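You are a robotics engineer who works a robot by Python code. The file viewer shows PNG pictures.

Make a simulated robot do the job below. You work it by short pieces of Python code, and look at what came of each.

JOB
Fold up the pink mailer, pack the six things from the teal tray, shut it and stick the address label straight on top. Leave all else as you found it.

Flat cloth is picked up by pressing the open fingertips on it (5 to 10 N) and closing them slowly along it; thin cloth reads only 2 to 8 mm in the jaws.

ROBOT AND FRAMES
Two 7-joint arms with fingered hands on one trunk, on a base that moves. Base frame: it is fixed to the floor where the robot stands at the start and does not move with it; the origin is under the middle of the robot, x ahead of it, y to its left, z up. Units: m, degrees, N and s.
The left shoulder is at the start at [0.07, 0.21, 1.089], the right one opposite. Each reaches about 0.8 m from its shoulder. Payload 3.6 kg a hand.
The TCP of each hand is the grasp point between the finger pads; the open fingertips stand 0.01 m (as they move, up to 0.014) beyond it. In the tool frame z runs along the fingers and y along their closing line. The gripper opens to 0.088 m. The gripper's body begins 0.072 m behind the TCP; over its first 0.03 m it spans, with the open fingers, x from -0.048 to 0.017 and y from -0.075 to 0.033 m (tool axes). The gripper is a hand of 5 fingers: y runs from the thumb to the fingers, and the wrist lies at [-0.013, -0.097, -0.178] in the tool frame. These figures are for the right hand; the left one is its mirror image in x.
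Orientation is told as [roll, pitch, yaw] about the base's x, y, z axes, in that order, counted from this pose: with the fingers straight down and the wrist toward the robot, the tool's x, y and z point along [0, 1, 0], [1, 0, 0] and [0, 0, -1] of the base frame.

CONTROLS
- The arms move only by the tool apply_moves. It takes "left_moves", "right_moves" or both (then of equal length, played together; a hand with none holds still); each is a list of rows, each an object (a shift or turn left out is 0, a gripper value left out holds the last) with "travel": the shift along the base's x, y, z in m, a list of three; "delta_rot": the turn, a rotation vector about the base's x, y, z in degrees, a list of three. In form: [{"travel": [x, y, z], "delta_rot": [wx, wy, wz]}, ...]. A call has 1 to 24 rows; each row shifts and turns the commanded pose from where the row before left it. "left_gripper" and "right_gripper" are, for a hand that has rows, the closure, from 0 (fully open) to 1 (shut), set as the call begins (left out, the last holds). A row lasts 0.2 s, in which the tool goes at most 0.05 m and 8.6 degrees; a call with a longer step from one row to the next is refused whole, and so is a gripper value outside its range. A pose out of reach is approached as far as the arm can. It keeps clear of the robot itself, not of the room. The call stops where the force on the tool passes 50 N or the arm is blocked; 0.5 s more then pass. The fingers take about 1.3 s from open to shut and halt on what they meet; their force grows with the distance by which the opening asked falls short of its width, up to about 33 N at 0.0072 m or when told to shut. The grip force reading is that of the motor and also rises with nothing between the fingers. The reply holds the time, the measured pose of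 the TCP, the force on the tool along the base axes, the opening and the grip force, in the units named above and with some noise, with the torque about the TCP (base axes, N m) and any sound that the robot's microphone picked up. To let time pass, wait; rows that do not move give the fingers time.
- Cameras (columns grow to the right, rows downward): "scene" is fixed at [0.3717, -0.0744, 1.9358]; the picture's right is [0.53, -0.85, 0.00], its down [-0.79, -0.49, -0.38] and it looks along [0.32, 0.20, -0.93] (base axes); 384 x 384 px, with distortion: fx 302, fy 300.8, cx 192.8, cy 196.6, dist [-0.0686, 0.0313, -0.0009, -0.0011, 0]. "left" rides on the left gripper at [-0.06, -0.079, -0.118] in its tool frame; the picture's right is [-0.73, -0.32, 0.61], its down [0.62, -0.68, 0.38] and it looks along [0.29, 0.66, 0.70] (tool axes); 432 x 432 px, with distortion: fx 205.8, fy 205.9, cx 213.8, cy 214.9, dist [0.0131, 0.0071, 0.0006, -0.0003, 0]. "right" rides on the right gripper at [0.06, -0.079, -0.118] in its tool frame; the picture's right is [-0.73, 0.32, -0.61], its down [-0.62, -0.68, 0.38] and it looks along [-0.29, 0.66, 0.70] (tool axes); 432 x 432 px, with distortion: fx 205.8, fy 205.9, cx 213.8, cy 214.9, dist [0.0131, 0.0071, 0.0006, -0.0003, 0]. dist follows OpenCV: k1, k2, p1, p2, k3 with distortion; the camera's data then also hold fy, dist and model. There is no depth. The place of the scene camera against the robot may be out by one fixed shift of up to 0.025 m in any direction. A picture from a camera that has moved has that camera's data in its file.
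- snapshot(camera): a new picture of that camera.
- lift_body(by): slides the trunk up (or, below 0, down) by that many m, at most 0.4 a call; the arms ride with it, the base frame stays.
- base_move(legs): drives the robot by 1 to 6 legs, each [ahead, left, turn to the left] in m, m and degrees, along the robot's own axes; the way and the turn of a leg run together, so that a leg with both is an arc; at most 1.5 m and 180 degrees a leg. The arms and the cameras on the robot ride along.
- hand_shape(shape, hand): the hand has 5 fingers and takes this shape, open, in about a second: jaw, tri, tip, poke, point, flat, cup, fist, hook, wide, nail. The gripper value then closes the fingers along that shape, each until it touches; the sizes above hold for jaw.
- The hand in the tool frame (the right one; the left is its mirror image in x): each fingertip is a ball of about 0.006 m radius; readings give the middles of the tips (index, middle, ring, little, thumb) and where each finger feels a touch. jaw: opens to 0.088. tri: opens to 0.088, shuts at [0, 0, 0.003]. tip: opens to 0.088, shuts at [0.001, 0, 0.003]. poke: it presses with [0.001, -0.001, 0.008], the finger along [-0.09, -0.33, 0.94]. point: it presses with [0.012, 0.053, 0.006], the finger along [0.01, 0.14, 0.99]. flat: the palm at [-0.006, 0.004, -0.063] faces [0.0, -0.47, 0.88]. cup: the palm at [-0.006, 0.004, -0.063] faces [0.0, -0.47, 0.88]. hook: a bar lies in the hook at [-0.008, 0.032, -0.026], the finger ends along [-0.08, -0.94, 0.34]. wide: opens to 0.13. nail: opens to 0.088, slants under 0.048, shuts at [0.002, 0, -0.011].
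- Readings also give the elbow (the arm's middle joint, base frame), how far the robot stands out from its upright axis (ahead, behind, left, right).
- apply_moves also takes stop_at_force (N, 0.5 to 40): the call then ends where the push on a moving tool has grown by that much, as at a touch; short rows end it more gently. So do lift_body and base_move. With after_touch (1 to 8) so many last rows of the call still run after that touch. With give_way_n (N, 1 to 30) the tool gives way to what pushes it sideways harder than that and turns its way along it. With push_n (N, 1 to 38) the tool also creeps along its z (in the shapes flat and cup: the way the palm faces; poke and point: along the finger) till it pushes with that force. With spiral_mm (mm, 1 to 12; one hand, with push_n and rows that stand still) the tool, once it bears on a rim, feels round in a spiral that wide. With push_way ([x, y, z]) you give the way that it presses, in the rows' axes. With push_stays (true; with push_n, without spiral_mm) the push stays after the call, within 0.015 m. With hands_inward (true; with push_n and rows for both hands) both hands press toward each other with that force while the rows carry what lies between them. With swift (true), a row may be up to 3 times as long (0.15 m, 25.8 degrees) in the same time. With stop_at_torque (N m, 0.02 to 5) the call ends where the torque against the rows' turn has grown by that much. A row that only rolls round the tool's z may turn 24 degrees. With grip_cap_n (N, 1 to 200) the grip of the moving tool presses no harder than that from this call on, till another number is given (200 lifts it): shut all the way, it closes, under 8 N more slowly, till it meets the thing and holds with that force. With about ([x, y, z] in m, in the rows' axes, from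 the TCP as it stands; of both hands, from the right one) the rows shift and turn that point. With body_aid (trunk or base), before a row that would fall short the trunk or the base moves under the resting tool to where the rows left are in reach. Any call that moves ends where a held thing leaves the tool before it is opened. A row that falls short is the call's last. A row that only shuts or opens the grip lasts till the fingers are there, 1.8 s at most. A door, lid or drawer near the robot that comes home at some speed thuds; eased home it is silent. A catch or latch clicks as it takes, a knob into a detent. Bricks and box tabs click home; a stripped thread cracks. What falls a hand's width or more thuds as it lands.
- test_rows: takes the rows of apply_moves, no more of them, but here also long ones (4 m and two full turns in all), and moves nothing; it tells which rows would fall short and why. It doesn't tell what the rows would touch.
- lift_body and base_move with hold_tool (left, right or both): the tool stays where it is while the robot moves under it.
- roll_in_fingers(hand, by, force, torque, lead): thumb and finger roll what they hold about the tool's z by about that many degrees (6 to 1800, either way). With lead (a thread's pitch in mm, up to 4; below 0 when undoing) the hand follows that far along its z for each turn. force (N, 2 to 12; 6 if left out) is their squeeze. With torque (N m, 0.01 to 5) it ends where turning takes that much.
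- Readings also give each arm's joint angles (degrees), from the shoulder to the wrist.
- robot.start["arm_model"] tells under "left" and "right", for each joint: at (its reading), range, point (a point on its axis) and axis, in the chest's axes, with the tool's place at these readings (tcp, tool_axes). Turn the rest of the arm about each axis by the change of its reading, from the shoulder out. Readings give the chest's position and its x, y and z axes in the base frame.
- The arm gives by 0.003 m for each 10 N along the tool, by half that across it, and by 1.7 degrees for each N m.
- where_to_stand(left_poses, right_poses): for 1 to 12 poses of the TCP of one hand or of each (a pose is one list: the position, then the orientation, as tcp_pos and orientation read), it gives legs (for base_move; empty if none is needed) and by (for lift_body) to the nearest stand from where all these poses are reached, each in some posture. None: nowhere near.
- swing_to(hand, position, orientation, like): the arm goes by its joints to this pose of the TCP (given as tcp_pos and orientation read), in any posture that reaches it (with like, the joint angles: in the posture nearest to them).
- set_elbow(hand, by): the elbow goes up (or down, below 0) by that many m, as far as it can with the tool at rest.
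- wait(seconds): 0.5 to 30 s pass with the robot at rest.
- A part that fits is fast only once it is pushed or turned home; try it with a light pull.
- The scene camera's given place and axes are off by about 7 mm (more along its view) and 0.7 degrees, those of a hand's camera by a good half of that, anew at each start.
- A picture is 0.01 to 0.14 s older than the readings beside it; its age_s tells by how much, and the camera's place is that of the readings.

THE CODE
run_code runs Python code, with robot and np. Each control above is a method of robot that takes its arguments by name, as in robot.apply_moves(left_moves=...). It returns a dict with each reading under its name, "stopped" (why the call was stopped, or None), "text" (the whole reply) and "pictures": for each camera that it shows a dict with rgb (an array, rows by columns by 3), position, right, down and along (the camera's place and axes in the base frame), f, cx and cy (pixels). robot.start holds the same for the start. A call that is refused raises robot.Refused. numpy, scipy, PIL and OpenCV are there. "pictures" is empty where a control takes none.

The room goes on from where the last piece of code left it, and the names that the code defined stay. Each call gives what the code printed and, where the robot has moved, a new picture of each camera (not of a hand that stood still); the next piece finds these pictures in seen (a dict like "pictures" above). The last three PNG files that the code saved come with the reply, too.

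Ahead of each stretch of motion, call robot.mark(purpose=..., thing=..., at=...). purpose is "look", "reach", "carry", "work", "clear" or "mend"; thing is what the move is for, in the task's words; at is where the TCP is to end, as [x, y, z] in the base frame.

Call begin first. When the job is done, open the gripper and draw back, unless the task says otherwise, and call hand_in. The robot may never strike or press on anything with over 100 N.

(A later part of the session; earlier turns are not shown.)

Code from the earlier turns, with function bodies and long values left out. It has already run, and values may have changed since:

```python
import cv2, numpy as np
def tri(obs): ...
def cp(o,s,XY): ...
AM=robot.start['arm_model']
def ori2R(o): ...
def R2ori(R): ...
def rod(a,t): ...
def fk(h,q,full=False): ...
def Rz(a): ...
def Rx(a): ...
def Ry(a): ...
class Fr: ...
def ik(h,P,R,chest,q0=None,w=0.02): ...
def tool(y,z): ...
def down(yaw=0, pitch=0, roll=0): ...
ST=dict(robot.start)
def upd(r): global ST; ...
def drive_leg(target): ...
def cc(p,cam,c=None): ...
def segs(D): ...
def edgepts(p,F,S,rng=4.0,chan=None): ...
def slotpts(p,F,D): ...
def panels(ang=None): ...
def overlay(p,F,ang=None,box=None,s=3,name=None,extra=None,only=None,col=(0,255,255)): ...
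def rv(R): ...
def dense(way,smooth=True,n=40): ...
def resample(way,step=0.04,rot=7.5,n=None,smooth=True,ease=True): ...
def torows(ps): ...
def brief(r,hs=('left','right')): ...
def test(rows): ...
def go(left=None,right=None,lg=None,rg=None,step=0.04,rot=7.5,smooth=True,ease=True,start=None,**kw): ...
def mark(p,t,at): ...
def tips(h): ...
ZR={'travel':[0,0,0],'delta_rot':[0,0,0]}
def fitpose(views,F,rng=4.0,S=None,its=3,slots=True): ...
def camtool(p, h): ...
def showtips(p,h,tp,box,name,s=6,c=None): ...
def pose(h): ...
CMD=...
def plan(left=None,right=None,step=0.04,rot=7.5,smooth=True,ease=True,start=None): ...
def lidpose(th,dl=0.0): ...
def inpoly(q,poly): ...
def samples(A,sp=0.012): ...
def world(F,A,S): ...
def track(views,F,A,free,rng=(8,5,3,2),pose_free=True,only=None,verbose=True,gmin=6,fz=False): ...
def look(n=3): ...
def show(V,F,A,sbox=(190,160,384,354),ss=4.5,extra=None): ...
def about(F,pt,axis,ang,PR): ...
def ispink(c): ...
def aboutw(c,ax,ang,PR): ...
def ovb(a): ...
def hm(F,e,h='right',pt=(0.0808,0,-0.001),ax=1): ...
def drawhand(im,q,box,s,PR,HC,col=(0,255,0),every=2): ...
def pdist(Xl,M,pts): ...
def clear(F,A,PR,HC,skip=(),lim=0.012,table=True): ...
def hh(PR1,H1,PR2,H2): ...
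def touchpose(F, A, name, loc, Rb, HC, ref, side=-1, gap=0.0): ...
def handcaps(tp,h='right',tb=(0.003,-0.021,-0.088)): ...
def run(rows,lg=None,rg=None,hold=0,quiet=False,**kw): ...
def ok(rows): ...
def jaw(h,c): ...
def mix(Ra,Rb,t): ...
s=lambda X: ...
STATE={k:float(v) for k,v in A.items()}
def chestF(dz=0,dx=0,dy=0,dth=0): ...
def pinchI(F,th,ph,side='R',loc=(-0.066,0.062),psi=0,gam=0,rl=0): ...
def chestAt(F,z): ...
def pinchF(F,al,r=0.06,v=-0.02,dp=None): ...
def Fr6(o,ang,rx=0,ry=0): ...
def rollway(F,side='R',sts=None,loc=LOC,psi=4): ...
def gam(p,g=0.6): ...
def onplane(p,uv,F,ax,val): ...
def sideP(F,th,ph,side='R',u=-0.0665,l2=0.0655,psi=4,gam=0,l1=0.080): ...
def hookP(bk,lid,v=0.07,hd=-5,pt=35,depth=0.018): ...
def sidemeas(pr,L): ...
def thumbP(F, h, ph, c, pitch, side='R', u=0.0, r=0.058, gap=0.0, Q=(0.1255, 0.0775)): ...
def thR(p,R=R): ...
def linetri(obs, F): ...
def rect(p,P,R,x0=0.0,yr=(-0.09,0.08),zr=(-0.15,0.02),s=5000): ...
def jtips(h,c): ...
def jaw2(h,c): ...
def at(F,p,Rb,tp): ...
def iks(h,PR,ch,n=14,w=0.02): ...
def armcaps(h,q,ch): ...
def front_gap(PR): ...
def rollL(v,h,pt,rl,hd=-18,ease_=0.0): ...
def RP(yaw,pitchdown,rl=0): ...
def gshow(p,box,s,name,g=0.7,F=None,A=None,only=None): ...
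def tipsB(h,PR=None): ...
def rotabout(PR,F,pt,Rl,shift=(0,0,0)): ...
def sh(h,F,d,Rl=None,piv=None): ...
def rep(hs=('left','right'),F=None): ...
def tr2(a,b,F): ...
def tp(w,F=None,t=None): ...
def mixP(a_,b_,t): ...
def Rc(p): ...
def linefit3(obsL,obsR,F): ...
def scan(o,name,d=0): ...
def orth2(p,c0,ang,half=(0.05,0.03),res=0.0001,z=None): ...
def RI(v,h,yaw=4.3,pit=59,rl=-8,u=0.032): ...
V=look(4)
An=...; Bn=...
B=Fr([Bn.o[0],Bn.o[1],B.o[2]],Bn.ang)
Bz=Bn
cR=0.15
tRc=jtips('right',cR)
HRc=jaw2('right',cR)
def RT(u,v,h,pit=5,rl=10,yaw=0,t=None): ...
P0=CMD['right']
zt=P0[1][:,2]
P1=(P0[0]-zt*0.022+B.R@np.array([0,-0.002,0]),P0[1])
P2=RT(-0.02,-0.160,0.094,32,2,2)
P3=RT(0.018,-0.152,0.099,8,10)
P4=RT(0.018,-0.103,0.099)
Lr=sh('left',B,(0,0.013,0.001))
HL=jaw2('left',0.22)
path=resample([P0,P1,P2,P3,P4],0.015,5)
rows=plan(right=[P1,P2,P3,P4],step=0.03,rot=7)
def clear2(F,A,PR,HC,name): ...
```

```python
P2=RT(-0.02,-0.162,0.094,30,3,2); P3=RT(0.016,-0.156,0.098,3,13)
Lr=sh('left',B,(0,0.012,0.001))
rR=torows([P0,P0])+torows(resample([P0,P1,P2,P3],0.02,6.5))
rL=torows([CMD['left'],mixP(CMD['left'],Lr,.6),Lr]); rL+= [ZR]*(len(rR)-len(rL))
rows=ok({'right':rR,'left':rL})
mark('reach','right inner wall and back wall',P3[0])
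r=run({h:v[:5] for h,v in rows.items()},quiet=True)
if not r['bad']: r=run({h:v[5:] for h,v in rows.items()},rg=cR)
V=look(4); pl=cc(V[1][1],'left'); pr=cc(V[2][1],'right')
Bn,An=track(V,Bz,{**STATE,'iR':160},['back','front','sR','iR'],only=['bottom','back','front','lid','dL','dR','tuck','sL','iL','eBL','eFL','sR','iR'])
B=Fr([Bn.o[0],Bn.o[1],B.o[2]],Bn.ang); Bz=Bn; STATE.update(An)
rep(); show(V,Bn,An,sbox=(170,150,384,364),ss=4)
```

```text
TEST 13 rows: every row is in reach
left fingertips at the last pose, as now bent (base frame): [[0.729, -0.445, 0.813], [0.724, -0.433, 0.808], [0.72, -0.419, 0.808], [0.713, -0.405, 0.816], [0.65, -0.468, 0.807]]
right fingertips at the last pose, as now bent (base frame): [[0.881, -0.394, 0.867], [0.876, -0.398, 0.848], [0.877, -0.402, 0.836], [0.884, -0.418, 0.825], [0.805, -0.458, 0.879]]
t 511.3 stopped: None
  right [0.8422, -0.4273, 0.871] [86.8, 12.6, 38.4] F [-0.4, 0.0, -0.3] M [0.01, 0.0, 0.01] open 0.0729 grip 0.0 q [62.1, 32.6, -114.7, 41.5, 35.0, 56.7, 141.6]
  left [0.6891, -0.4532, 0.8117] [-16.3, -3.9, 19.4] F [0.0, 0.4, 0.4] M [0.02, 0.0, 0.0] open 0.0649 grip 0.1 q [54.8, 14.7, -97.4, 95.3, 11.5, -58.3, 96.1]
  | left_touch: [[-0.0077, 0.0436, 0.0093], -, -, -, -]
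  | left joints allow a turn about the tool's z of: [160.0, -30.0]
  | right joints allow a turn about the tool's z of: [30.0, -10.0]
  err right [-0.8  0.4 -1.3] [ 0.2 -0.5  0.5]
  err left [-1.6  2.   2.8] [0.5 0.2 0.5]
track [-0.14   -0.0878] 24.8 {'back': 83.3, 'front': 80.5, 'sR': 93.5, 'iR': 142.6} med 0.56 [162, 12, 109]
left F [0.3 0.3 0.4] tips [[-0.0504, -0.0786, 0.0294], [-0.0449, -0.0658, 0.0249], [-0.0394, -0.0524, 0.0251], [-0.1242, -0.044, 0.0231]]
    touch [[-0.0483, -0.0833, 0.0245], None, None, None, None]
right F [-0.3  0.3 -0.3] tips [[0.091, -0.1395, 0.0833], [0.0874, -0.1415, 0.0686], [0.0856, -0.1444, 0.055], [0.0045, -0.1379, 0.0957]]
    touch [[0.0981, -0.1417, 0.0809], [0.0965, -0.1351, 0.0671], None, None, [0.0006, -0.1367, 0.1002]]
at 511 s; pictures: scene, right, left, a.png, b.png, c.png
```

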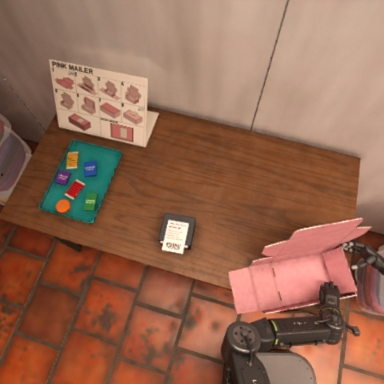

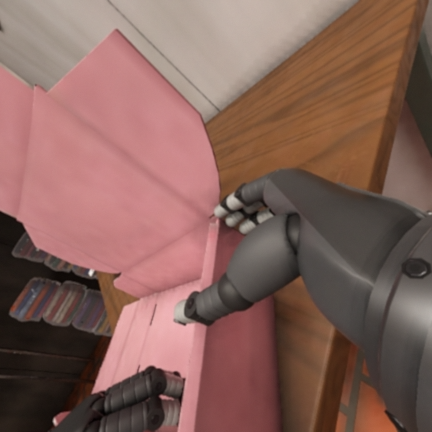

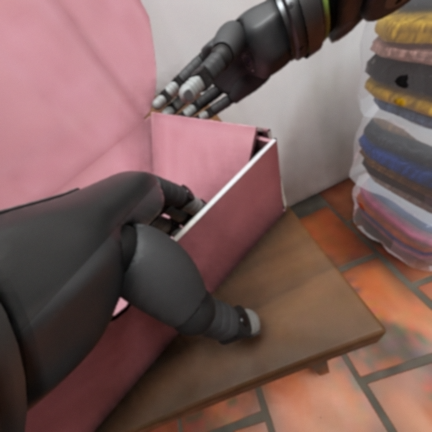

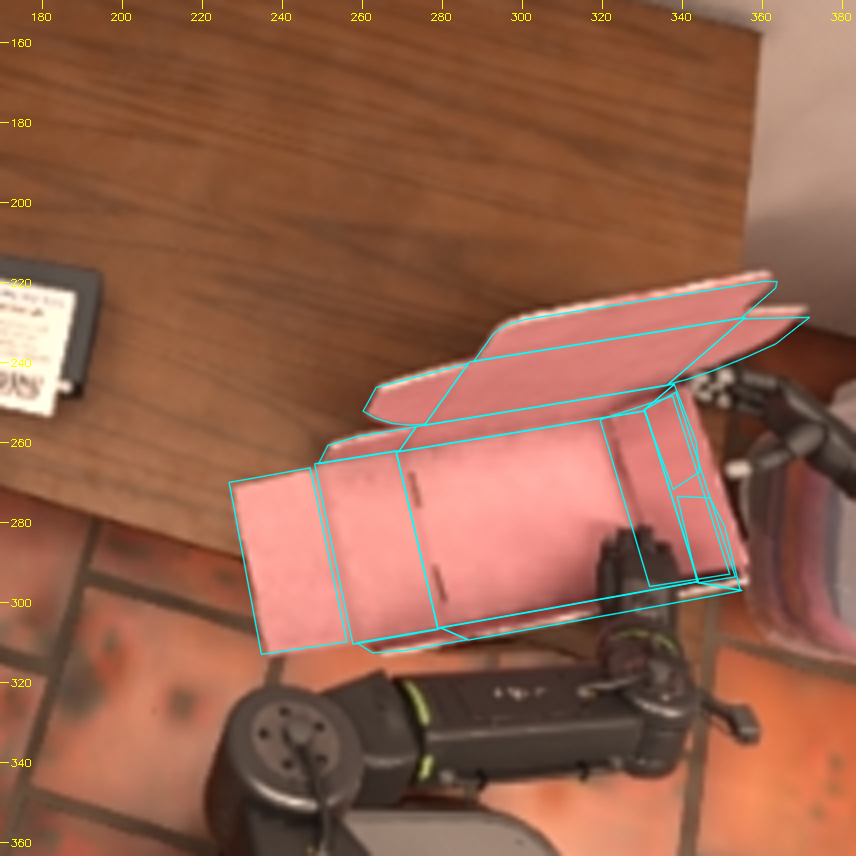

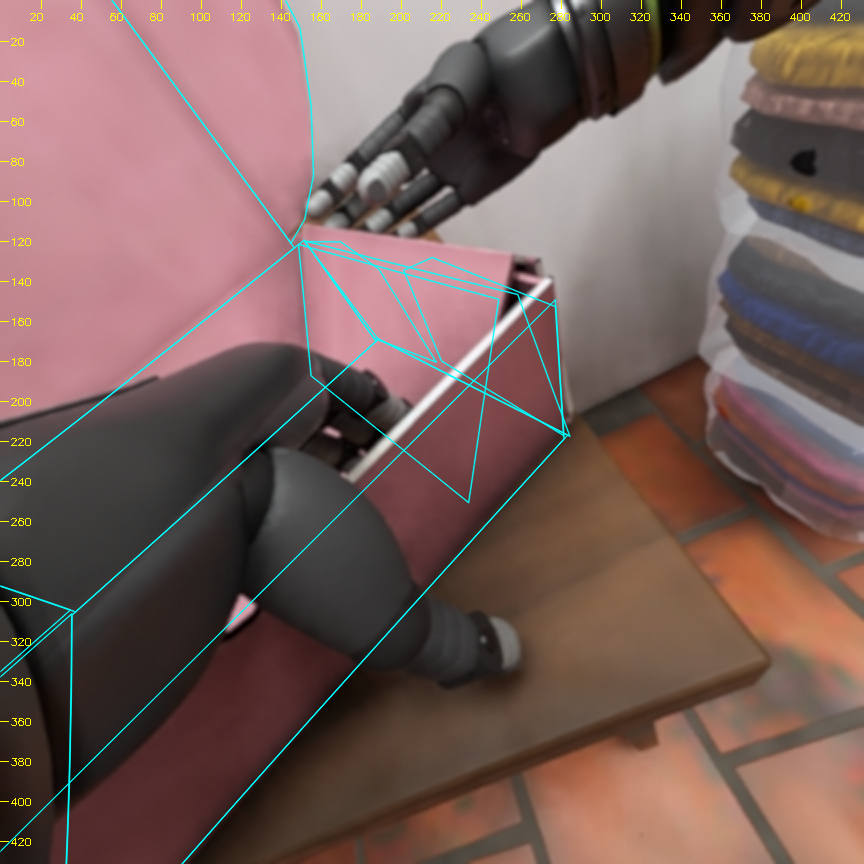

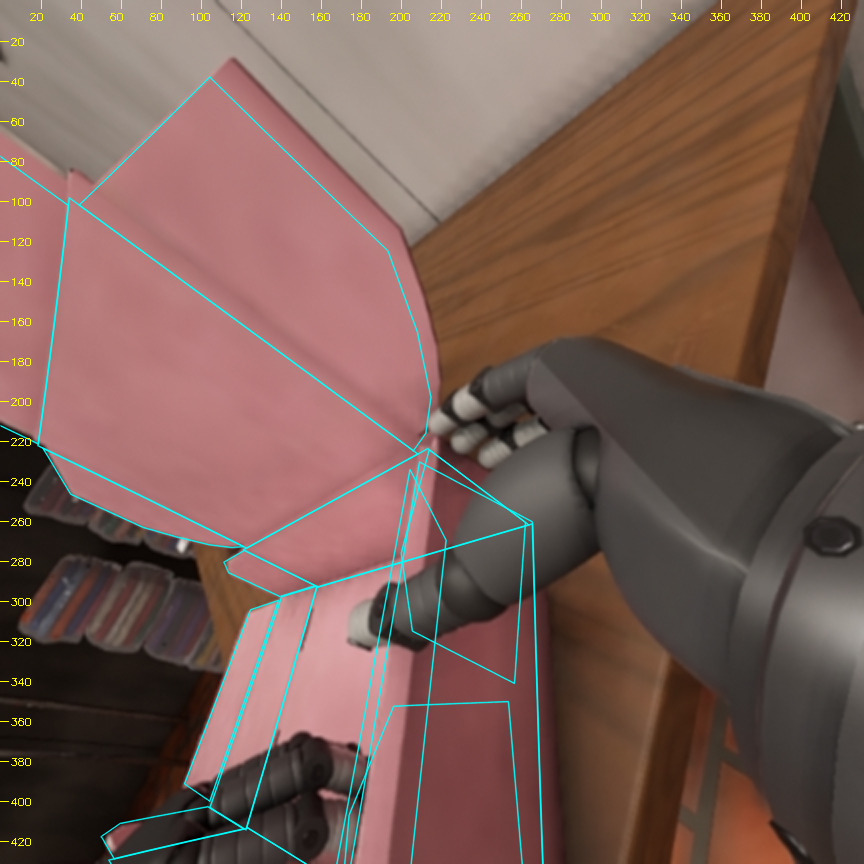

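```python
_upd=upd
def upd(r):
    if 'time_s' in r:
        for h in('left','right'):
            if h+'_touch' not in r: ST[h+'_touch']=[None]*5
            if h+'_mean force' not in r: ST.pop(h+'_mean force',None)
    return _upd(r)
ST['right_touch']=[None]*5
ALL=['bottom','back','front','lid','dL','dR','tuck','sL','iL','eBL','eFL','sR','iR']
F0=Fr(B.p(np.array([0.002,-0.005,-0.003])),B.ang)
Bn,An=track(V,F0,{**STATE,'sR':87,'iR':148,'front':82},['back','front','sR','iR'],only=ALL,rng=(12,8,5,3,2))
o6=track6(V,Bn,An,['back','front','sR','iR'],only=ALL); print(o6[0].o-Bz.o,rv(Bz.R.T@o6[0].R))
show(V,o6[0],o6[1],sbox=(170,150,384,364),ss=4)
```

```text
track [-0.1344 -0.0911] 26.2 {'back': 82.8, 'front': 79.9, 'sR': 85.5, 'iR': 144.8} med 0.44 [164, 35, 129]
track6 [-0.1357 -0.0904 -0.0014] tilt 0.3 0.2 26.2 {'back': 82.8, 'front': 79.7, 'sR': 85.1, 'iR': 144.2} med 0.41 [173, 38, 140]
[ 0.0049 -0.0013  0.0016] [0.2631 0.1545 1.3517]
at 511 s; pictures: a.png, b.png, c.png
```

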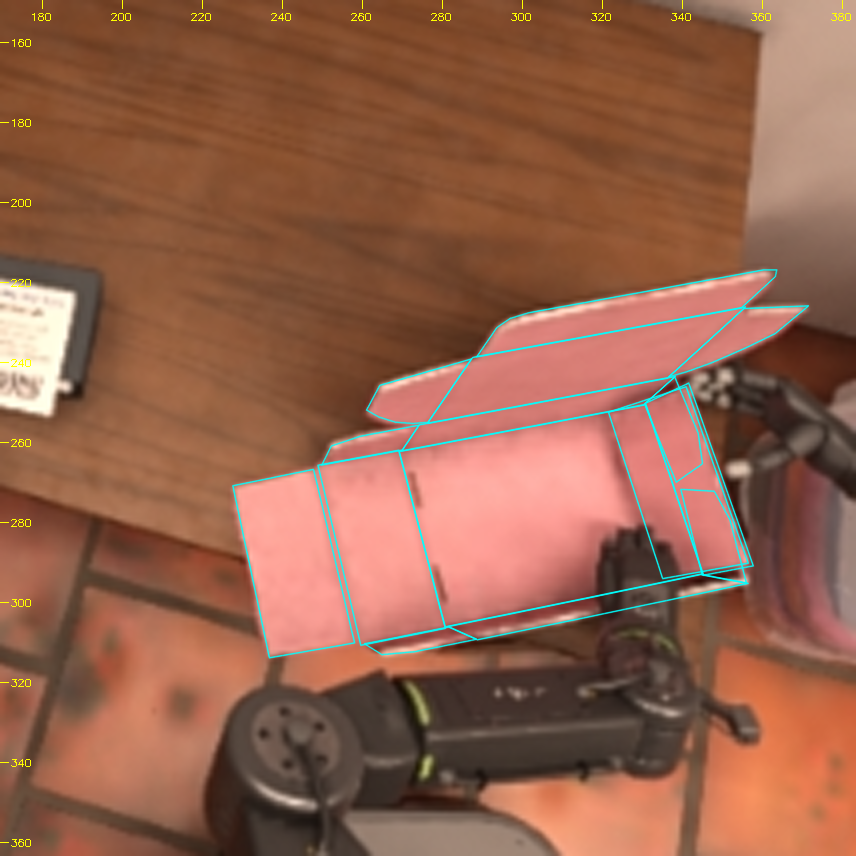

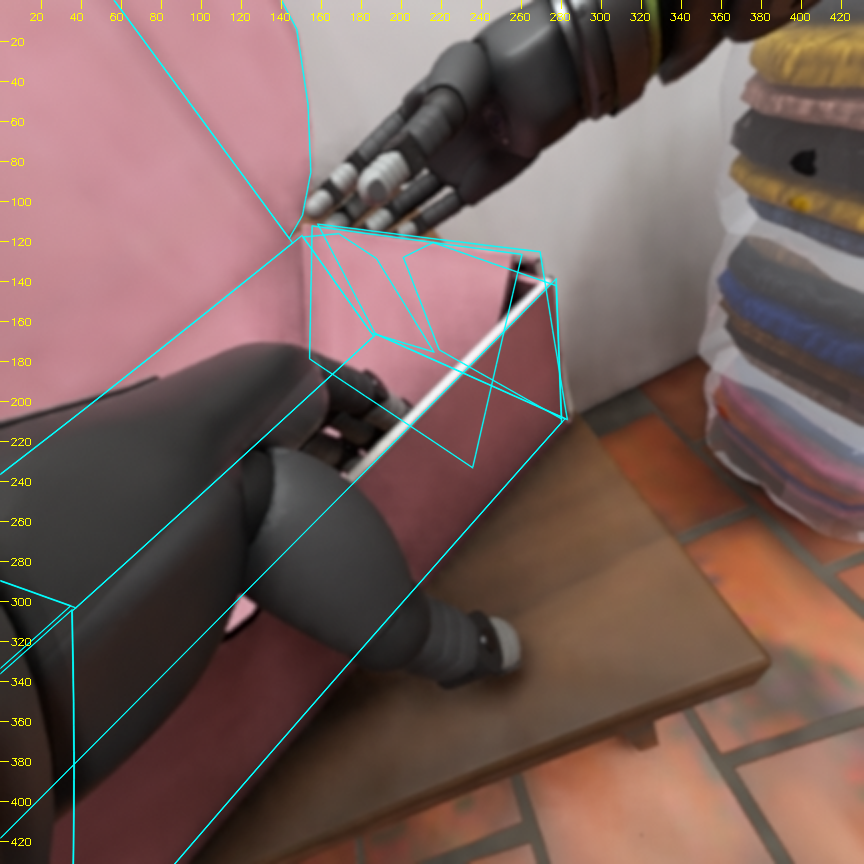

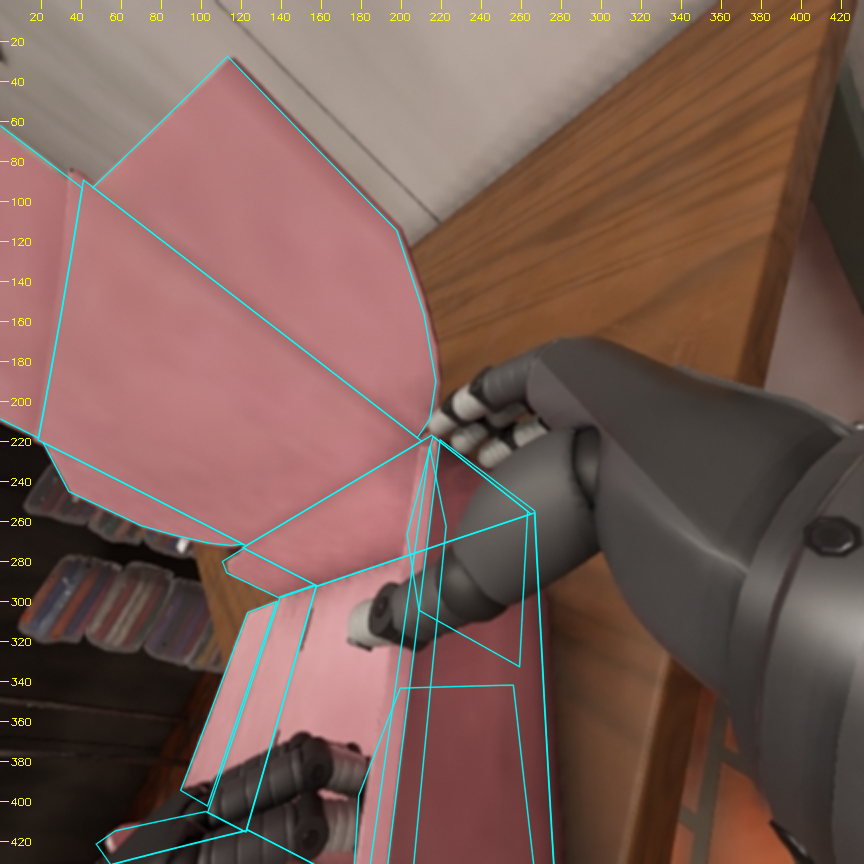

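```python
B=Fr([Bn.o[0],Bn.o[1],B.o[2]],Bn.ang); Bz=Bn; STATE.update(An)
rep(); print(ST['right_fingertips']); print(tRc)
tRa=np.array(ST['right_fingertips'])
Q1=RT(0.023,-0.143,0.0995,1,13,-2); Q2=RT(0.023,-0.111,0.0995,0,13,-2)
for w in resample([CMD['right'],Q1,Q2],0.008,5,smooth=False): print(tp(w,t=tRa)[[0,1,2,3,4]].round(3).tolist(),clear(Bz,STATE,w,HRc,skip=('eBR','eFR')))
rows=plan(right=[Q1,Q2],step=0.012,smooth=False); test(rows)
```

```text
left F [0.3 0.3 0.4] tips [[-0.0558, -0.0719, 0.0294], [-0.0501, -0.0593, 0.0249], [-0.0442, -0.046, 0.0251], [-0.1288, -0.0356, 0.0231]]
    touch [[-0.0539, -0.0767, 0.0245], None, None, None, None]
right F [-0.3  0.3 -0.3] tips [[0.0841, -0.1362, 0.0833], [0.0804, -0.1382, 0.0686], [0.0785, -0.141, 0.055], [-0.0024, -0.1325, 0.0957]]
    touch [None, None, None, None, None]
[[0.006, 0.043, 0.0038], [-0.0093, 0.0427, 0.0024], [-0.023, 0.044, 0.0002], [-0.0366, 0.0441, -0.0144], [-0.0007, -0.0442, 0.0018]]
[[ 0.005   0.0426  0.0022]
 [-0.009   0.0434  0.003 ]
 [-0.023   0.0434  0.    ]
 [-0.036   0.042  -0.0151]
 [ 0.     -0.0436  0.0013]]
[[0.084, -0.137, 0.084], [0.081, -0.139, 0.069], [0.079, -0.142, 0.056], [0.075, -0.157, 0.043], [-0.002, -0.133, 0.097]] {'dR': (3, 'f0'), 'sR': (1, 'f1'), 'iR': (8, 'f0')}
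[[0.088, -0.138, 0.084], [0.084, -0.14, 0.07], [0.082, -0.143, 0.056], [0.078, -0.158, 0.044], [0.001, -0.134, 0.098]] {'back': (11, 'f1'), 'dR': (0, 'f0'), 'sR': (2, 'f1'), 'iR': (10, 'f1')}
[[0.095, -0.14, 0.085], [0.091, -0.142, 0.07], [0.089, -0.144, 0.057], [0.085, -0.159, 0.044], [0.008, -0.137, 0.098]] {'dR': (-2, 'f0'), 'sR': (7, 'f1')}
[[0.102, -0.142, 0.085], [0.098, -0.143, 0.071], [0.096, -0.146, 0.057], [0.092, -0.161, 0.044], [0.015, -0.14, 0.099]] {'dR': (3, 'f0')}
[[0.108, -0.143, 0.086], [0.105, -0.145, 0.071], [0.103, -0.147, 0.057], [0.099, -0.162, 0.044], [0.022, -0.142, 0.099]] {'dR': (9, 'f0')}
[[0.109, -0.137, 0.086], [0.105, -0.138, 0.071], [0.103, -0.14, 0.057], [0.1, -0.155, 0.044], [0.022, -0.136, 0.099]] {'dR': (9, 'f0')}
[[0.109, -0.129, 0.086], [0.105, -0.131, 0.071], [0.103, -0.133, 0.057], [0.1, -0.148, 0.044], [0.022, -0.128, 0.099]] {'back': (10, 'f1'), 'dR': (8, 'f0')}
[[0.109, -0.122, 0.086], [0.105, -0.124, 0.071], [0.103, -0.126, 0.057], [0.1, -0.14, 0.044], [0.022, -0.121, 0.099]] {'back': (7, 'f2'), 'lid': (10, 'f1'), 'dR': (8, 'f0')}
[[0.109, -0.115, 0.086], [0.105, -0.116, 0.071], [0.103, -0.119, 0.057], [0.1, -0.133, 0.044], [0.022, -0.114, 0.099]] {'back': (6, 'f2'), 'lid': (8, 'f1'), 'dR': (7, 'f0m'), 'sR': (9, 'f3')}
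[[0.109, -0.111, 0.086], [0.105, -0.113, 0.071], [0.103, -0.115, 0.057], [0.1, -0.129, 0.044], [0.022, -0.11, 0.099]] {'back': (6, 'f3'), 'lid': (8, 'f1'), 'dR': (7, 'f0m'), 'sR': (9, 'f3')}
TEST 6 rows: right hand would fall short: row 3 (row 3: the arm is stretched; short by 0.009 m and 1.0 degrees; another posture of the arm reaches the last pose; with body_aid the robot looks for a place from which the rows are in reach)
right fingertips at the last pose, as now bent (base frame): [[0.874, -0.362, 0.867], [0.872, -0.365, 0.854], [0.872, -0.369, 0.84], [0.879, -0.381, 0.827], [0.81, -0.42, 0.881]]
at 511 s; pictures: scene
```

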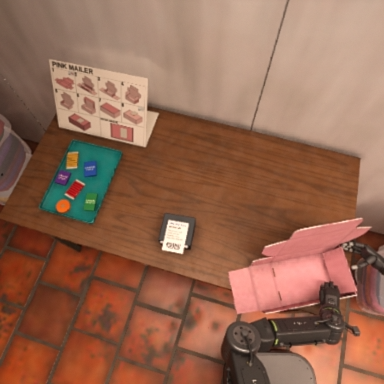

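```python
qR=ST['right_joint angles']; qL=ST['left_joint angles']
def wd(h,PR,ch):
    q,ep,er,pts=ik(h,*PR,ch,ST[h+'_joint angles']); return q.round(0).tolist(),round(ep*1000,1),round(float(np.linalg.norm(pts[5]-pts[1])),3)
print(AM['right']['range'])
print('now',wd('right',CMD['right'],chestF()),wd('left',CMD['left'],chestF()))
LT=at(B,(-0.031,-0.112,0.035),down(-27,4,-17),np.array(ST['left_fingertips'])[0])
for dz in (0,-0.04,-0.08):
    print('dz',dz,'L',wd('left',LT,chestF(dz)))
    for yw,u,v in ((-2,0.023,-0.111),(-10,0.021,-0.101),(-15,0.021,-0.096)):
        w=RT(u,v,0.0995,0,13,yw); print('   ',yw,wd('right',w,chestF(dz)),tp(w,t=tRa)[[0,1,2,3]].round(3).tolist(),clear(Bz,STATE,w,HRc,skip=('eBR','eFR')))
```

```text
[[-66.0, 170.0], [-23.0, 147.0], [-147.0, 147.0], [2.0, 144.0], [-164.0, 164.0], [-81.0, 81.0], [-172.0, 172.0]]
now ([57.0, 34.0, -99.0, 41.0, 20.0, 54.0, 148.0], np.float64(0.0), 0.58) ([43.0, 15.0, -84.0, 94.0, 9.0, -59.0, 83.0], np.float64(0.0), 0.449)
dz 0 L ([49.0, 9.0, -85.0, 84.0, 16.0, -53.0, 78.0], np.float64(0.0), 0.482)
    -2 ([55.0, 20.0, -93.0, 19.0, 12.0, 65.0, 154.0], np.float64(0.0), 0.599) [[0.109, -0.111, 0.086], [0.105, -0.113, 0.071], [0.103, -0.115, 0.057], [0.1, -0.129, 0.044]] {'back': (6, 'f3'), 'lid': (8, 'f1'), 'dR': (7, 'f0m'), 'sR': (9, 'f3')}
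    -10 ([56.0, 32.0, -99.0, 46.0, 29.0, 46.0, 142.0], np.float64(0.0), 0.573) [[0.106, -0.113, 0.086], [0.102, -0.114, 0.071], [0.1, -0.116, 0.057], [0.094, -0.13, 0.044]] {'back': (3, 'f3'), 'lid': (5, 'f1'), 'dR': (0, 'f0m'), 'sR': (3, 'f3')}
    -15 ([55.0, 35.0, -97.0, 54.0, 36.0, 39.0, 134.0], np.float64(0.0), 0.559) [[0.104, -0.116, 0.086], [0.1, -0.116, 0.071], [0.098, -0.118, 0.057], [0.091, -0.131, 0.044]] {'back': (1, 'f2'), 'lid': (4, 'f1'), 'dR': (-2, 'f0m'), 'sR': (1, 'f3')}
dz -0.04 L ([57.0, 11.0, -89.0, 90.0, 21.0, -57.0, 83.0], np.float64(0.0), 0.463)
    -2 ([62.0, 32.0, -102.0, 43.0, 22.0, 53.0, 151.0], np.float64(0.0), 0.577) [[0.109, -0.111, 0.086], [0.105, -0.113, 0.071], [0.103, -0.115, 0.057], [0.1, -0.129, 0.044]] {'back': (6, 'f3'), 'lid': (8, 'f1'), 'dR': (7, 'f0m'), 'sR': (9, 'f3')}
    -10 ([62.0, 38.0, -102.0, 58.0, 33.0, 40.0, 140.0], np.float64(0.0), 0.55) [[0.106, -0.113, 0.086], [0.102, -0.114, 0.071], [0.1, -0.116, 0.057], [0.094, -0.13, 0.044]] {'back': (3, 'f3'), 'lid': (5, 'f1'), 'dR': (0, 'f0m'), 'sR': (3, 'f3')}
    -15 ([60.0, 41.0, -99.0, 65.0, 40.0, 33.0, 132.0], np.float64(0.0), 0.535) [[0.104, -0.116, 0.086], [0.1, -0.116, 0.071], [0.098, -0.118, 0.057], [0.091, -0.131, 0.044]] {'back': (1, 'f2'), 'lid': (4, 'f1'), 'dR': (-2, 'f0m'), 'sR': (1, 'f3')}
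dz -0.08 L ([66.0, 12.0, -94.0, 95.0, 27.0, -59.0, 89.0], np.float64(0.0), 0.446)
    -2 ([69.0, 38.0, -107.0, 55.0, 25.0, 48.0, 151.0], np.float64(0.0), 0.557) [[0.109, -0.111, 0.086], [0.105, -0.113, 0.071], [0.103, -0.115, 0.057], [0.1, -0.129, 0.044]] {'back': (6, 'f3'), 'lid': (8, 'f1'), 'dR': (7, 'f0m'), 'sR': (9, 'f3')}
    -10 ([68.0, 43.0, -105.0, 68.0, 36.0, 36.0, 140.0], np.float64(0.0), 0.529) [[0.106, -0.113, 0.086], [0.102, -0.114, 0.071], [0.1, -0.116, 0.057], [0.094, -0.13, 0.044]] {'back': (3, 'f3'), 'lid': (5, 'f1'), 'dR': (0, 'f0m'), 'sR': (3, 'f3')}
    -15 ([65.0, 45.0, -101.0, 74.0, 43.0, 29.0, 132.0], np.float64(0.0), 0.514) [[0.104, -0.116, 0.086], [0.1, -0.116, 0.071], [0.098, -0.118, 0.057], [0.091, -0.131, 0.044]] {'back': (1, 'f2'), 'lid': (4, 'f1'), 'dR': (-2, 'f0m'), 'sR': (1, 'f3')}
at 511 s; pictures: none, as the robot has not moved
```

```python
Q0=RT(0.004,-0.143,0.0985,2,13,-4); Q1=RT(0.021,-0.140,0.0990,0,13,-5); Q2=RT(0.021,-0.106,0.0995,0,13,-5)
mark('reach','right inner wall and back wall',Q2[0])
r=upd(robot.lift_body(by=-0.06,hold_tool='both')); brief(r)
for h in('left','right'): print(h,((pose(h)[0]-CMD[h][0])*1000).round(1))
for w in resample([CMD['right'],Q0,Q1,Q2],0.008,5): print(tp(w,t=tRa)[[0,4]].round(3).tolist(),clear(Bz,STATE,w,HRc,skip=('eBR','eFR'),lim=0.006))
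rows=ok(plan(right=[Q0,Q1,Q2],step=0.012))
r=run(rows)
V=look(4); pl=cc(V[1][1],'left'); pr=cc(V[2][1],'right')
Bn,An=track(V,Bz,STATE,['back','front','sR','iR'],only=ALL)
rep(); show(V,Bn,An,sbox=(170,150,384,364),ss=4)
```

```text
t 513.0 stopped: None
  left [0.6885, -0.4533, 0.8115] [-16.3, -3.9, 19.4] F [0.4, 0.5, 0.4] M [-0.02, 0.0, 0.02] open 0.0671 grip 0.1 q [60.9, 16.4, -95.4, 103.8, 18.2, -65.0, 95.0]
  right [0.8417, -0.4285, 0.8712] [86.8, 12.5, 38.4] F [0.3, -0.2, 0.3] M [-0.01, 0.06, 0.0] open 0.0729 grip 0.0 q [71.7, 41.8, -116.3, 60.2, 34.4, 48.0, 142.0]
  | left_touch: [[-0.0088, 0.0436, 0.0089], -, -, -, -]
left [-1.   1.3  1.3]
right [-1.3 -0.8 -0.8]
[[0.084, -0.137, 0.084], [-0.002, -0.133, 0.097]] {'dR': (3, 'f0'), 'sR': (1, 'f1')}
[[0.086, -0.141, 0.084], [-0.001, -0.136, 0.098]] {'dR': (3, 'f0'), 'sR': (4, 'f1')}
[[0.09, -0.146, 0.085], [0.003, -0.143, 0.098]] {'dR': (3, 'f0')}
[[0.097, -0.148, 0.085], [0.01, -0.144, 0.098]] {'dR': (3, 'f0')}
[[0.104, -0.147, 0.085], [0.017, -0.142, 0.098]] {}
[[0.109, -0.142, 0.085], [0.022, -0.137, 0.099]] {}
[[0.111, -0.135, 0.086], [0.025, -0.13, 0.099]] {}
[[0.111, -0.128, 0.086], [0.025, -0.123, 0.099]] {}
[[0.11, -0.121, 0.086], [0.024, -0.116, 0.099]] {}
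[[0.108, -0.114, 0.086], [0.022, -0.109, 0.099]] {'back': (5, 'f2'), 'dR': (5, 'f0m')}
[[0.107, -0.111, 0.086], [0.02, -0.105, 0.099]] {'back': (3, 'f3'), 'lid': (6, 'f1'), 'dR': (3, 'f0m'), 'sR': (6, 'f3')}
TEST 7 rows: every row is in reach
right fingertips at the last pose, as now bent (base frame): [[0.872, -0.365, 0.868], [0.87, -0.367, 0.854], [0.87, -0.37, 0.84], [0.876, -0.383, 0.828], [0.805, -0.418, 0.882]]
t 515.0 stopped: None
  right [0.842, -0.3933, 0.8718] [90.1, 12.5, 37.8] F [1.3, -0.4, 0.5] M [0.01, 0.01, -0.03] open 0.0728 grip 0.2 q [69.1, 36.8, -112.9, 56.0, 36.7, 47.4, 142.4]
  | left_touch: [[-0.0083, 0.0435, 0.0082], -, -, -, -]
  | right_touch: [[0.0107, 0.033, -0.0312], -, -, -, -]
  | right joints allow a turn about the tool's z of: [30.0, -30.0]
  err right [ 0.2  0.6 -1.2] [ 0.6 -0.4  0.4]
track [-0.1347 -0.0936] 27.5 {'back': 82.7, 'front': 79.7, 'sR': 86.2, 'iR': 140.8} med 0.42 [175, 35, 108]
left F [0.3 0.  0.3] tips [[-0.0556, -0.0711, 0.0279], [-0.0502, -0.0602, 0.0231], [-0.0443, -0.0469, 0.0232], [-0.1288, -0.0364, 0.0213]]
    touch [[-0.0543, -0.0778, 0.0239], None, None, None, None]
right F [ 0.7 -1.2  0.5] tips [[0.1072, -0.1114, 0.0846], [0.1035, -0.1114, 0.0703], [0.1017, -0.1135, 0.0566], [0.0207, -0.1055, 0.0972]]
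    touch [[0.0957, -0.1446, 0.0918], None, None, None, None]
at 515 s; pictures: scene, right, a.png, b.png, c.png
```

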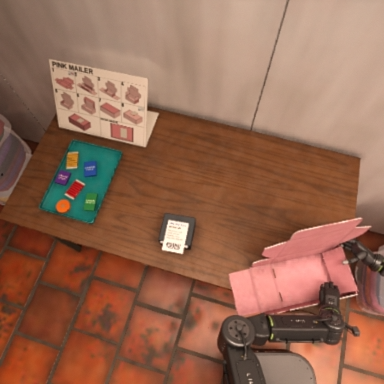

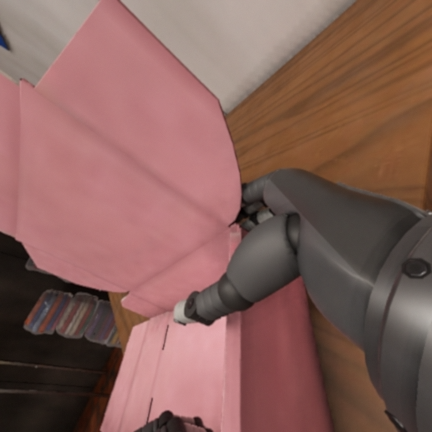

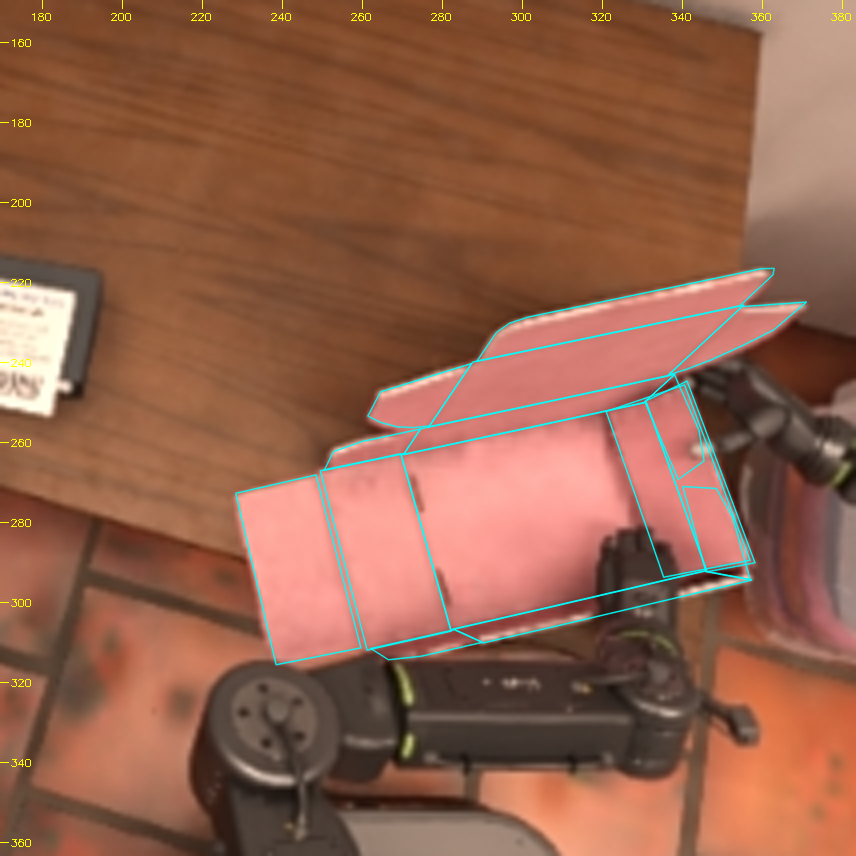

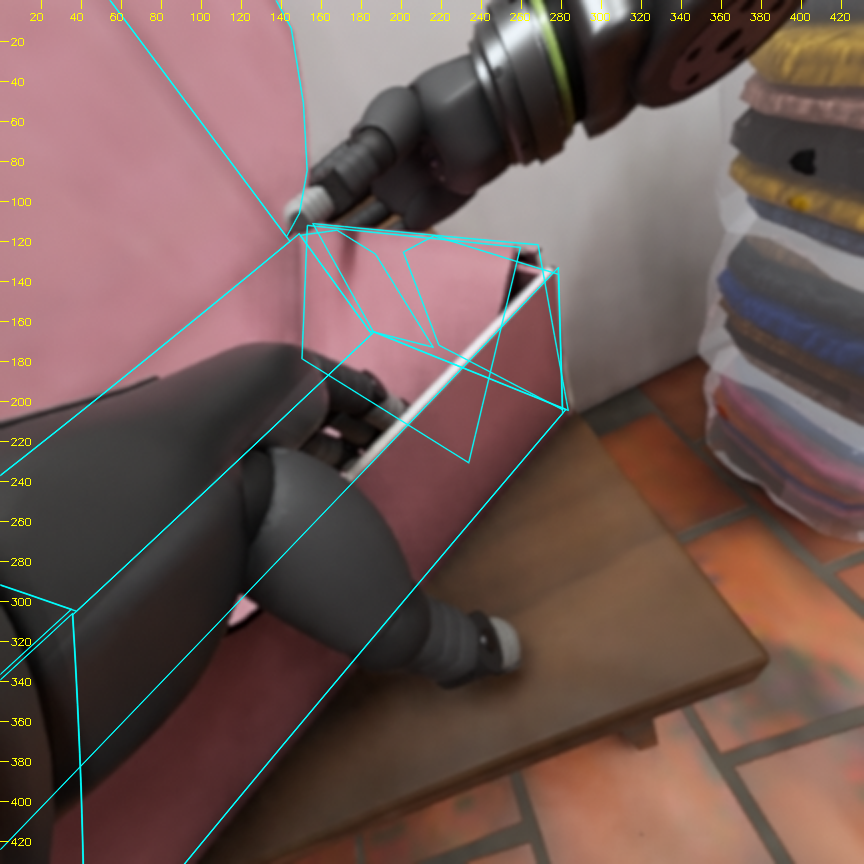

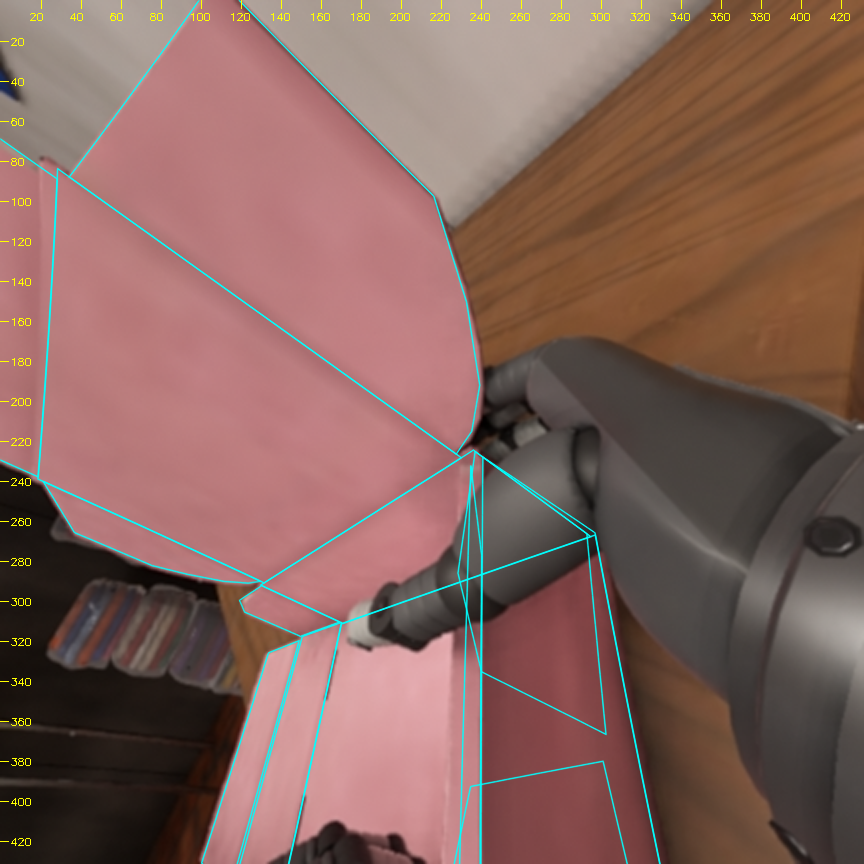

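```python
B=Fr([Bn.o[0],Bn.o[1],B.o[2]],Bn.ang); Bz=Bn; STATE.update(An)
print(tp(CMD['right'],t=tRc)[[0,1,2,3,4]].round(4).tolist())
Q3=RT(0.0185,-0.1045,0.0945,0,16,-5); Q4=RT(0.0175,-0.1045,0.082,0,15,-5)
for w in (Q3,Q4): print(tp(w,t=tRa)[[0,1,2,3,4]].round(4).tolist(),clear(Bz,STATE,w,HRc,skip=('eBR','eFR'),lim=0.006))
mark('work','right inner wall: press its top down',Q4[0])
rows={'right':torows([CMD['right'],mixP(CMD['right'],Q3,.5),Q3]+[mixP(Q3,Q4,t) for t in (.2,.4,.6,.8,1)])}
r=run(ok(rows),stop_at_force=9)
rep(); print(ST['right_fingertips'],B.R.T@np.array(ST['right_moment']))
V=look(3); pl=cc(V[1][1],'left'); pr=cc(V[2][1],'right')
Bn,An=track(V,Bz,STATE,['back','front','sR','iR'],only=ALL)
gshow(pl,(120,60,300,230),5,'a.png'); gshow(pr,(140,170,340,432),3.6,'b.png')
```

```text
[[0.1047, -0.1127, 0.085], [0.1025, -0.1116, 0.0712], [0.0991, -0.1143, 0.0575], [0.0932, -0.1288, 0.0452], [0.0201, -0.1043, 0.0995]]
[[0.1032, -0.1094, 0.0764], [0.0986, -0.1104, 0.0618], [0.0959, -0.1124, 0.0483], [0.091, -0.1266, 0.0352], [0.0177, -0.1039, 0.094]] {'back': (-1, 'f3'), 'lid': (4, 'f0'), 'dR': (4, 'f0m'), 'sR': (0, 'f3')}
[[0.1025, -0.1094, 0.0654], [0.0982, -0.1105, 0.0507], [0.0957, -0.1124, 0.0371], [0.091, -0.1267, 0.024], [0.0167, -0.1039, 0.0815]] {'back': (0, 'f3'), 'sR': (-1, 'tm'), 'iR': (-4, 't')}
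TEST 7 rows: every row is in reach
right fingertips at the last pose, as now bent (base frame): [[0.87, -0.365, 0.847], [0.866, -0.368, 0.834], [0.866, -0.372, 0.82], [0.872, -0.384, 0.807], [0.803, -0.42, 0.864]]
t 517.1 stopped: None
  right [0.8354, -0.3944, 0.8573] [89.7, 14.9, 39.3] F [1.2, 0.1, 5.5] M [-0.23, 0.1, 0.04] open 0.0742 grip 0.3 q [68.2, 34.5, -114.7, 51.8, 35.2, 49.8, 145.7]
  | left_touch: [[-0.0095, 0.0457, 0.0083], -, -, -, -]
  | right_touch: [-, -, -, -, [-0.002, -0.0413, -0.0187]]
  | right joints allow a turn about the tool's z of: [20.0, -30.0]
  err right [-2.4  1.4  1.4] [ 0.  -0.2  0.8]
left F [-0.   1.1 -0.3] tips [[-0.0556, -0.0696, 0.0277], [-0.0503, -0.0568, 0.023], [-0.0441, -0.0436, 0.0231], [-0.1284, -0.0313, 0.0212]]
    touch [[-0.0532, -0.0762, 0.0242], None, None, None, None]
right F [ 0.9 -0.8  5.5] tips [[0.1017, -0.1065, 0.0667], [0.0975, -0.1073, 0.0522], [0.0951, -0.1094, 0.0387], [0.0157, -0.1015, 0.0878]]
    touch [None, None, None, None, [0.0168, -0.1224, 0.0808]]
[[0.0057, 0.043, 0.0035], [-0.0093, 0.0427, 0.0024], [-0.023, 0.044, 0.0002], [-0.0366, 0.0441, -0.0144], [0.0041, -0.0456, 0.002]] [-0.0973  0.2312  0.04  ]
track [-0.1348 -0.0929] 27.8 {'back': 82.7, 'front': 79.3, 'sR': 85.1, 'iR': 142.5} med 0.39 [170, 28, 108]
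at 517 s; pictures: scene, right, a.png, b.png
```

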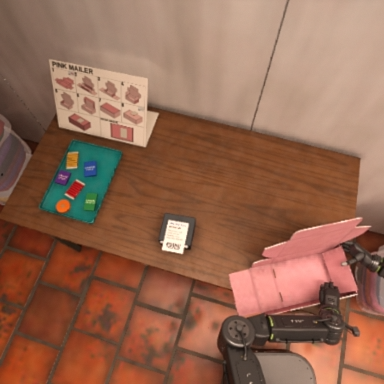

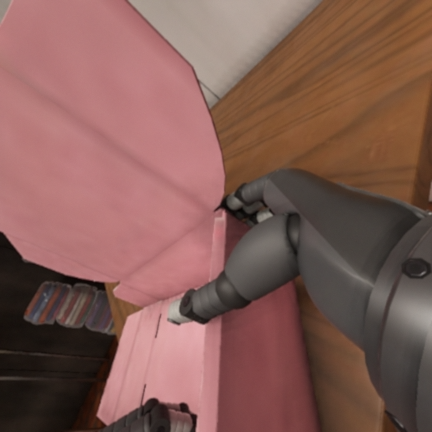

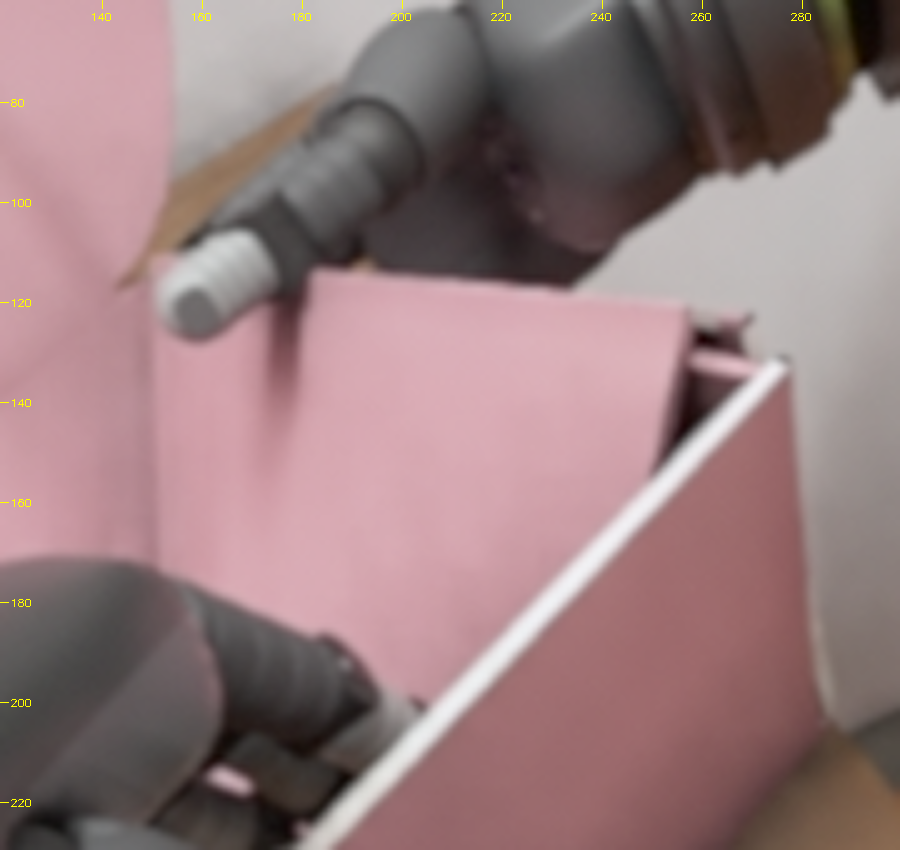

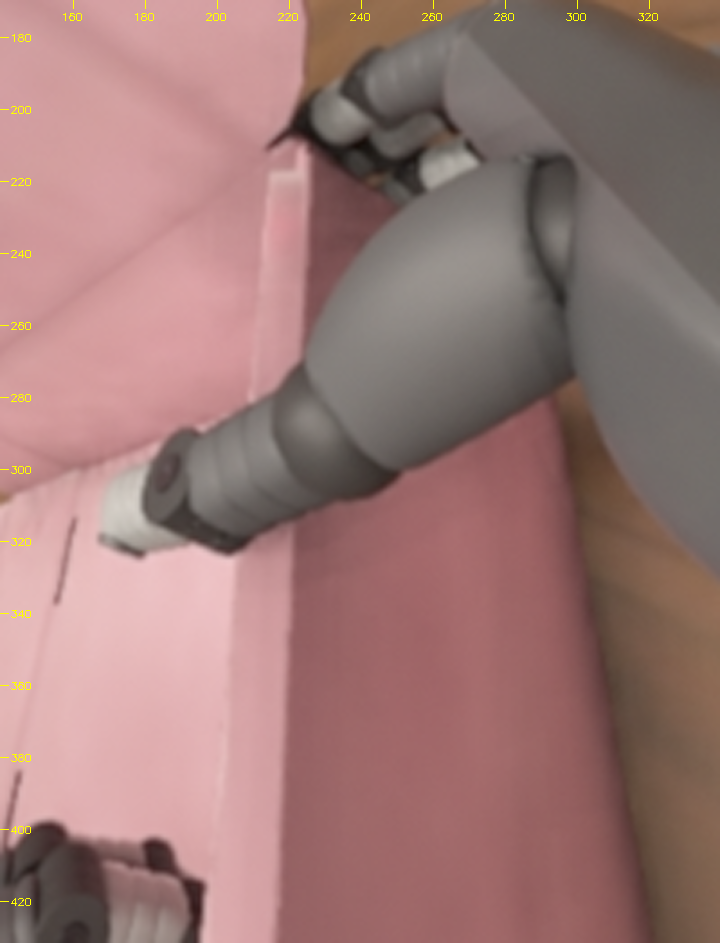

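```python
w=sh('right',B,(-0.0044,0,-0.004))
r=run({'right':torows([CMD['right'],mixP(CMD['right'],w,.5),w])},rg=0.25,hold=3)
rep(); print(ST['right_fingertips'],B.R.T@np.array(ST['right_moment']))
V=look(3); pl=cc(V[1][1],'left'); pr=cc(V[2][1],'right')
Bn,An=track(V,Bz,{**STATE,'back':86},['back','front','sR','iR'],only=ALL)
gshow(pl,(120,60,300,230),5,'a.png'); gshow(pr,(140,170,340,432),3.6,'b.png')
```

```text
t 518.8 stopped: None
  right [0.8366, -0.3958, 0.8536] [90.0, 14.7, 39.0] F [4.2, 3.0, 13.7] M [-0.33, 0.12, 0.08] open 0.0348 grip 0.7 q [67.7, 34.8, -114.4, 51.8, 35.4, 49.9, 145.2]
  | left_mean force: [-0.14, 0.03, 0.07]
  | left_touch: [[-0.0084, 0.0445, 0.0087], -, -, -, -]
  | right_mean force: [3.75, 3.49, 13.28]
  | right_touch: [[0.0031, 0.0173, 0.0033], [-0.01, 0.0209, 0.0034], -, -, [0.0038, -0.0279, -0.0159]]
  | right joints allow a turn about the tool's z of: [20.0, -30.0]
  err right [0.3 1.4 2.5] [ 0.1 -0.4  0.5]
left F [-0.4  0.6 -0.3] tips [[-0.0556, -0.0694, 0.0282], [-0.0496, -0.0571, 0.0236], [-0.0435, -0.0439, 0.0237], [-0.1277, -0.0316, 0.0218]]
    touch [[-0.0532, -0.0752, 0.024], None, None, None, None]
right F [ 5.1 -0.7 13.7] tips [[0.0795, -0.107, 0.068], [0.0787, -0.1063, 0.053], [0.0827, -0.1109, 0.0378], [0.0393, -0.1051, 0.0846]]
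    touch [[0.0738, -0.1068, 0.0678], [0.0739, -0.1067, 0.0543], None, None, [0.0289, -0.1225, 0.08]]
[[0.0047, 0.0228, 0.0035], [-0.01, 0.0258, 0.0042], [-0.0236, 0.0338, 0.0], [-0.0347, 0.0384, -0.0118], [0.0106, -0.0203, 0.0022]] [-0.1558  0.3147  0.08  ]
track [-0.1438 -0.0988] 29.8 {'back': 87.5, 'front': 84.5, 'sR': 85.3, 'iR': 139.4} med 0.38 [119, 13, 77]
at 519 s; pictures: scene, right, a.png, b.png
```

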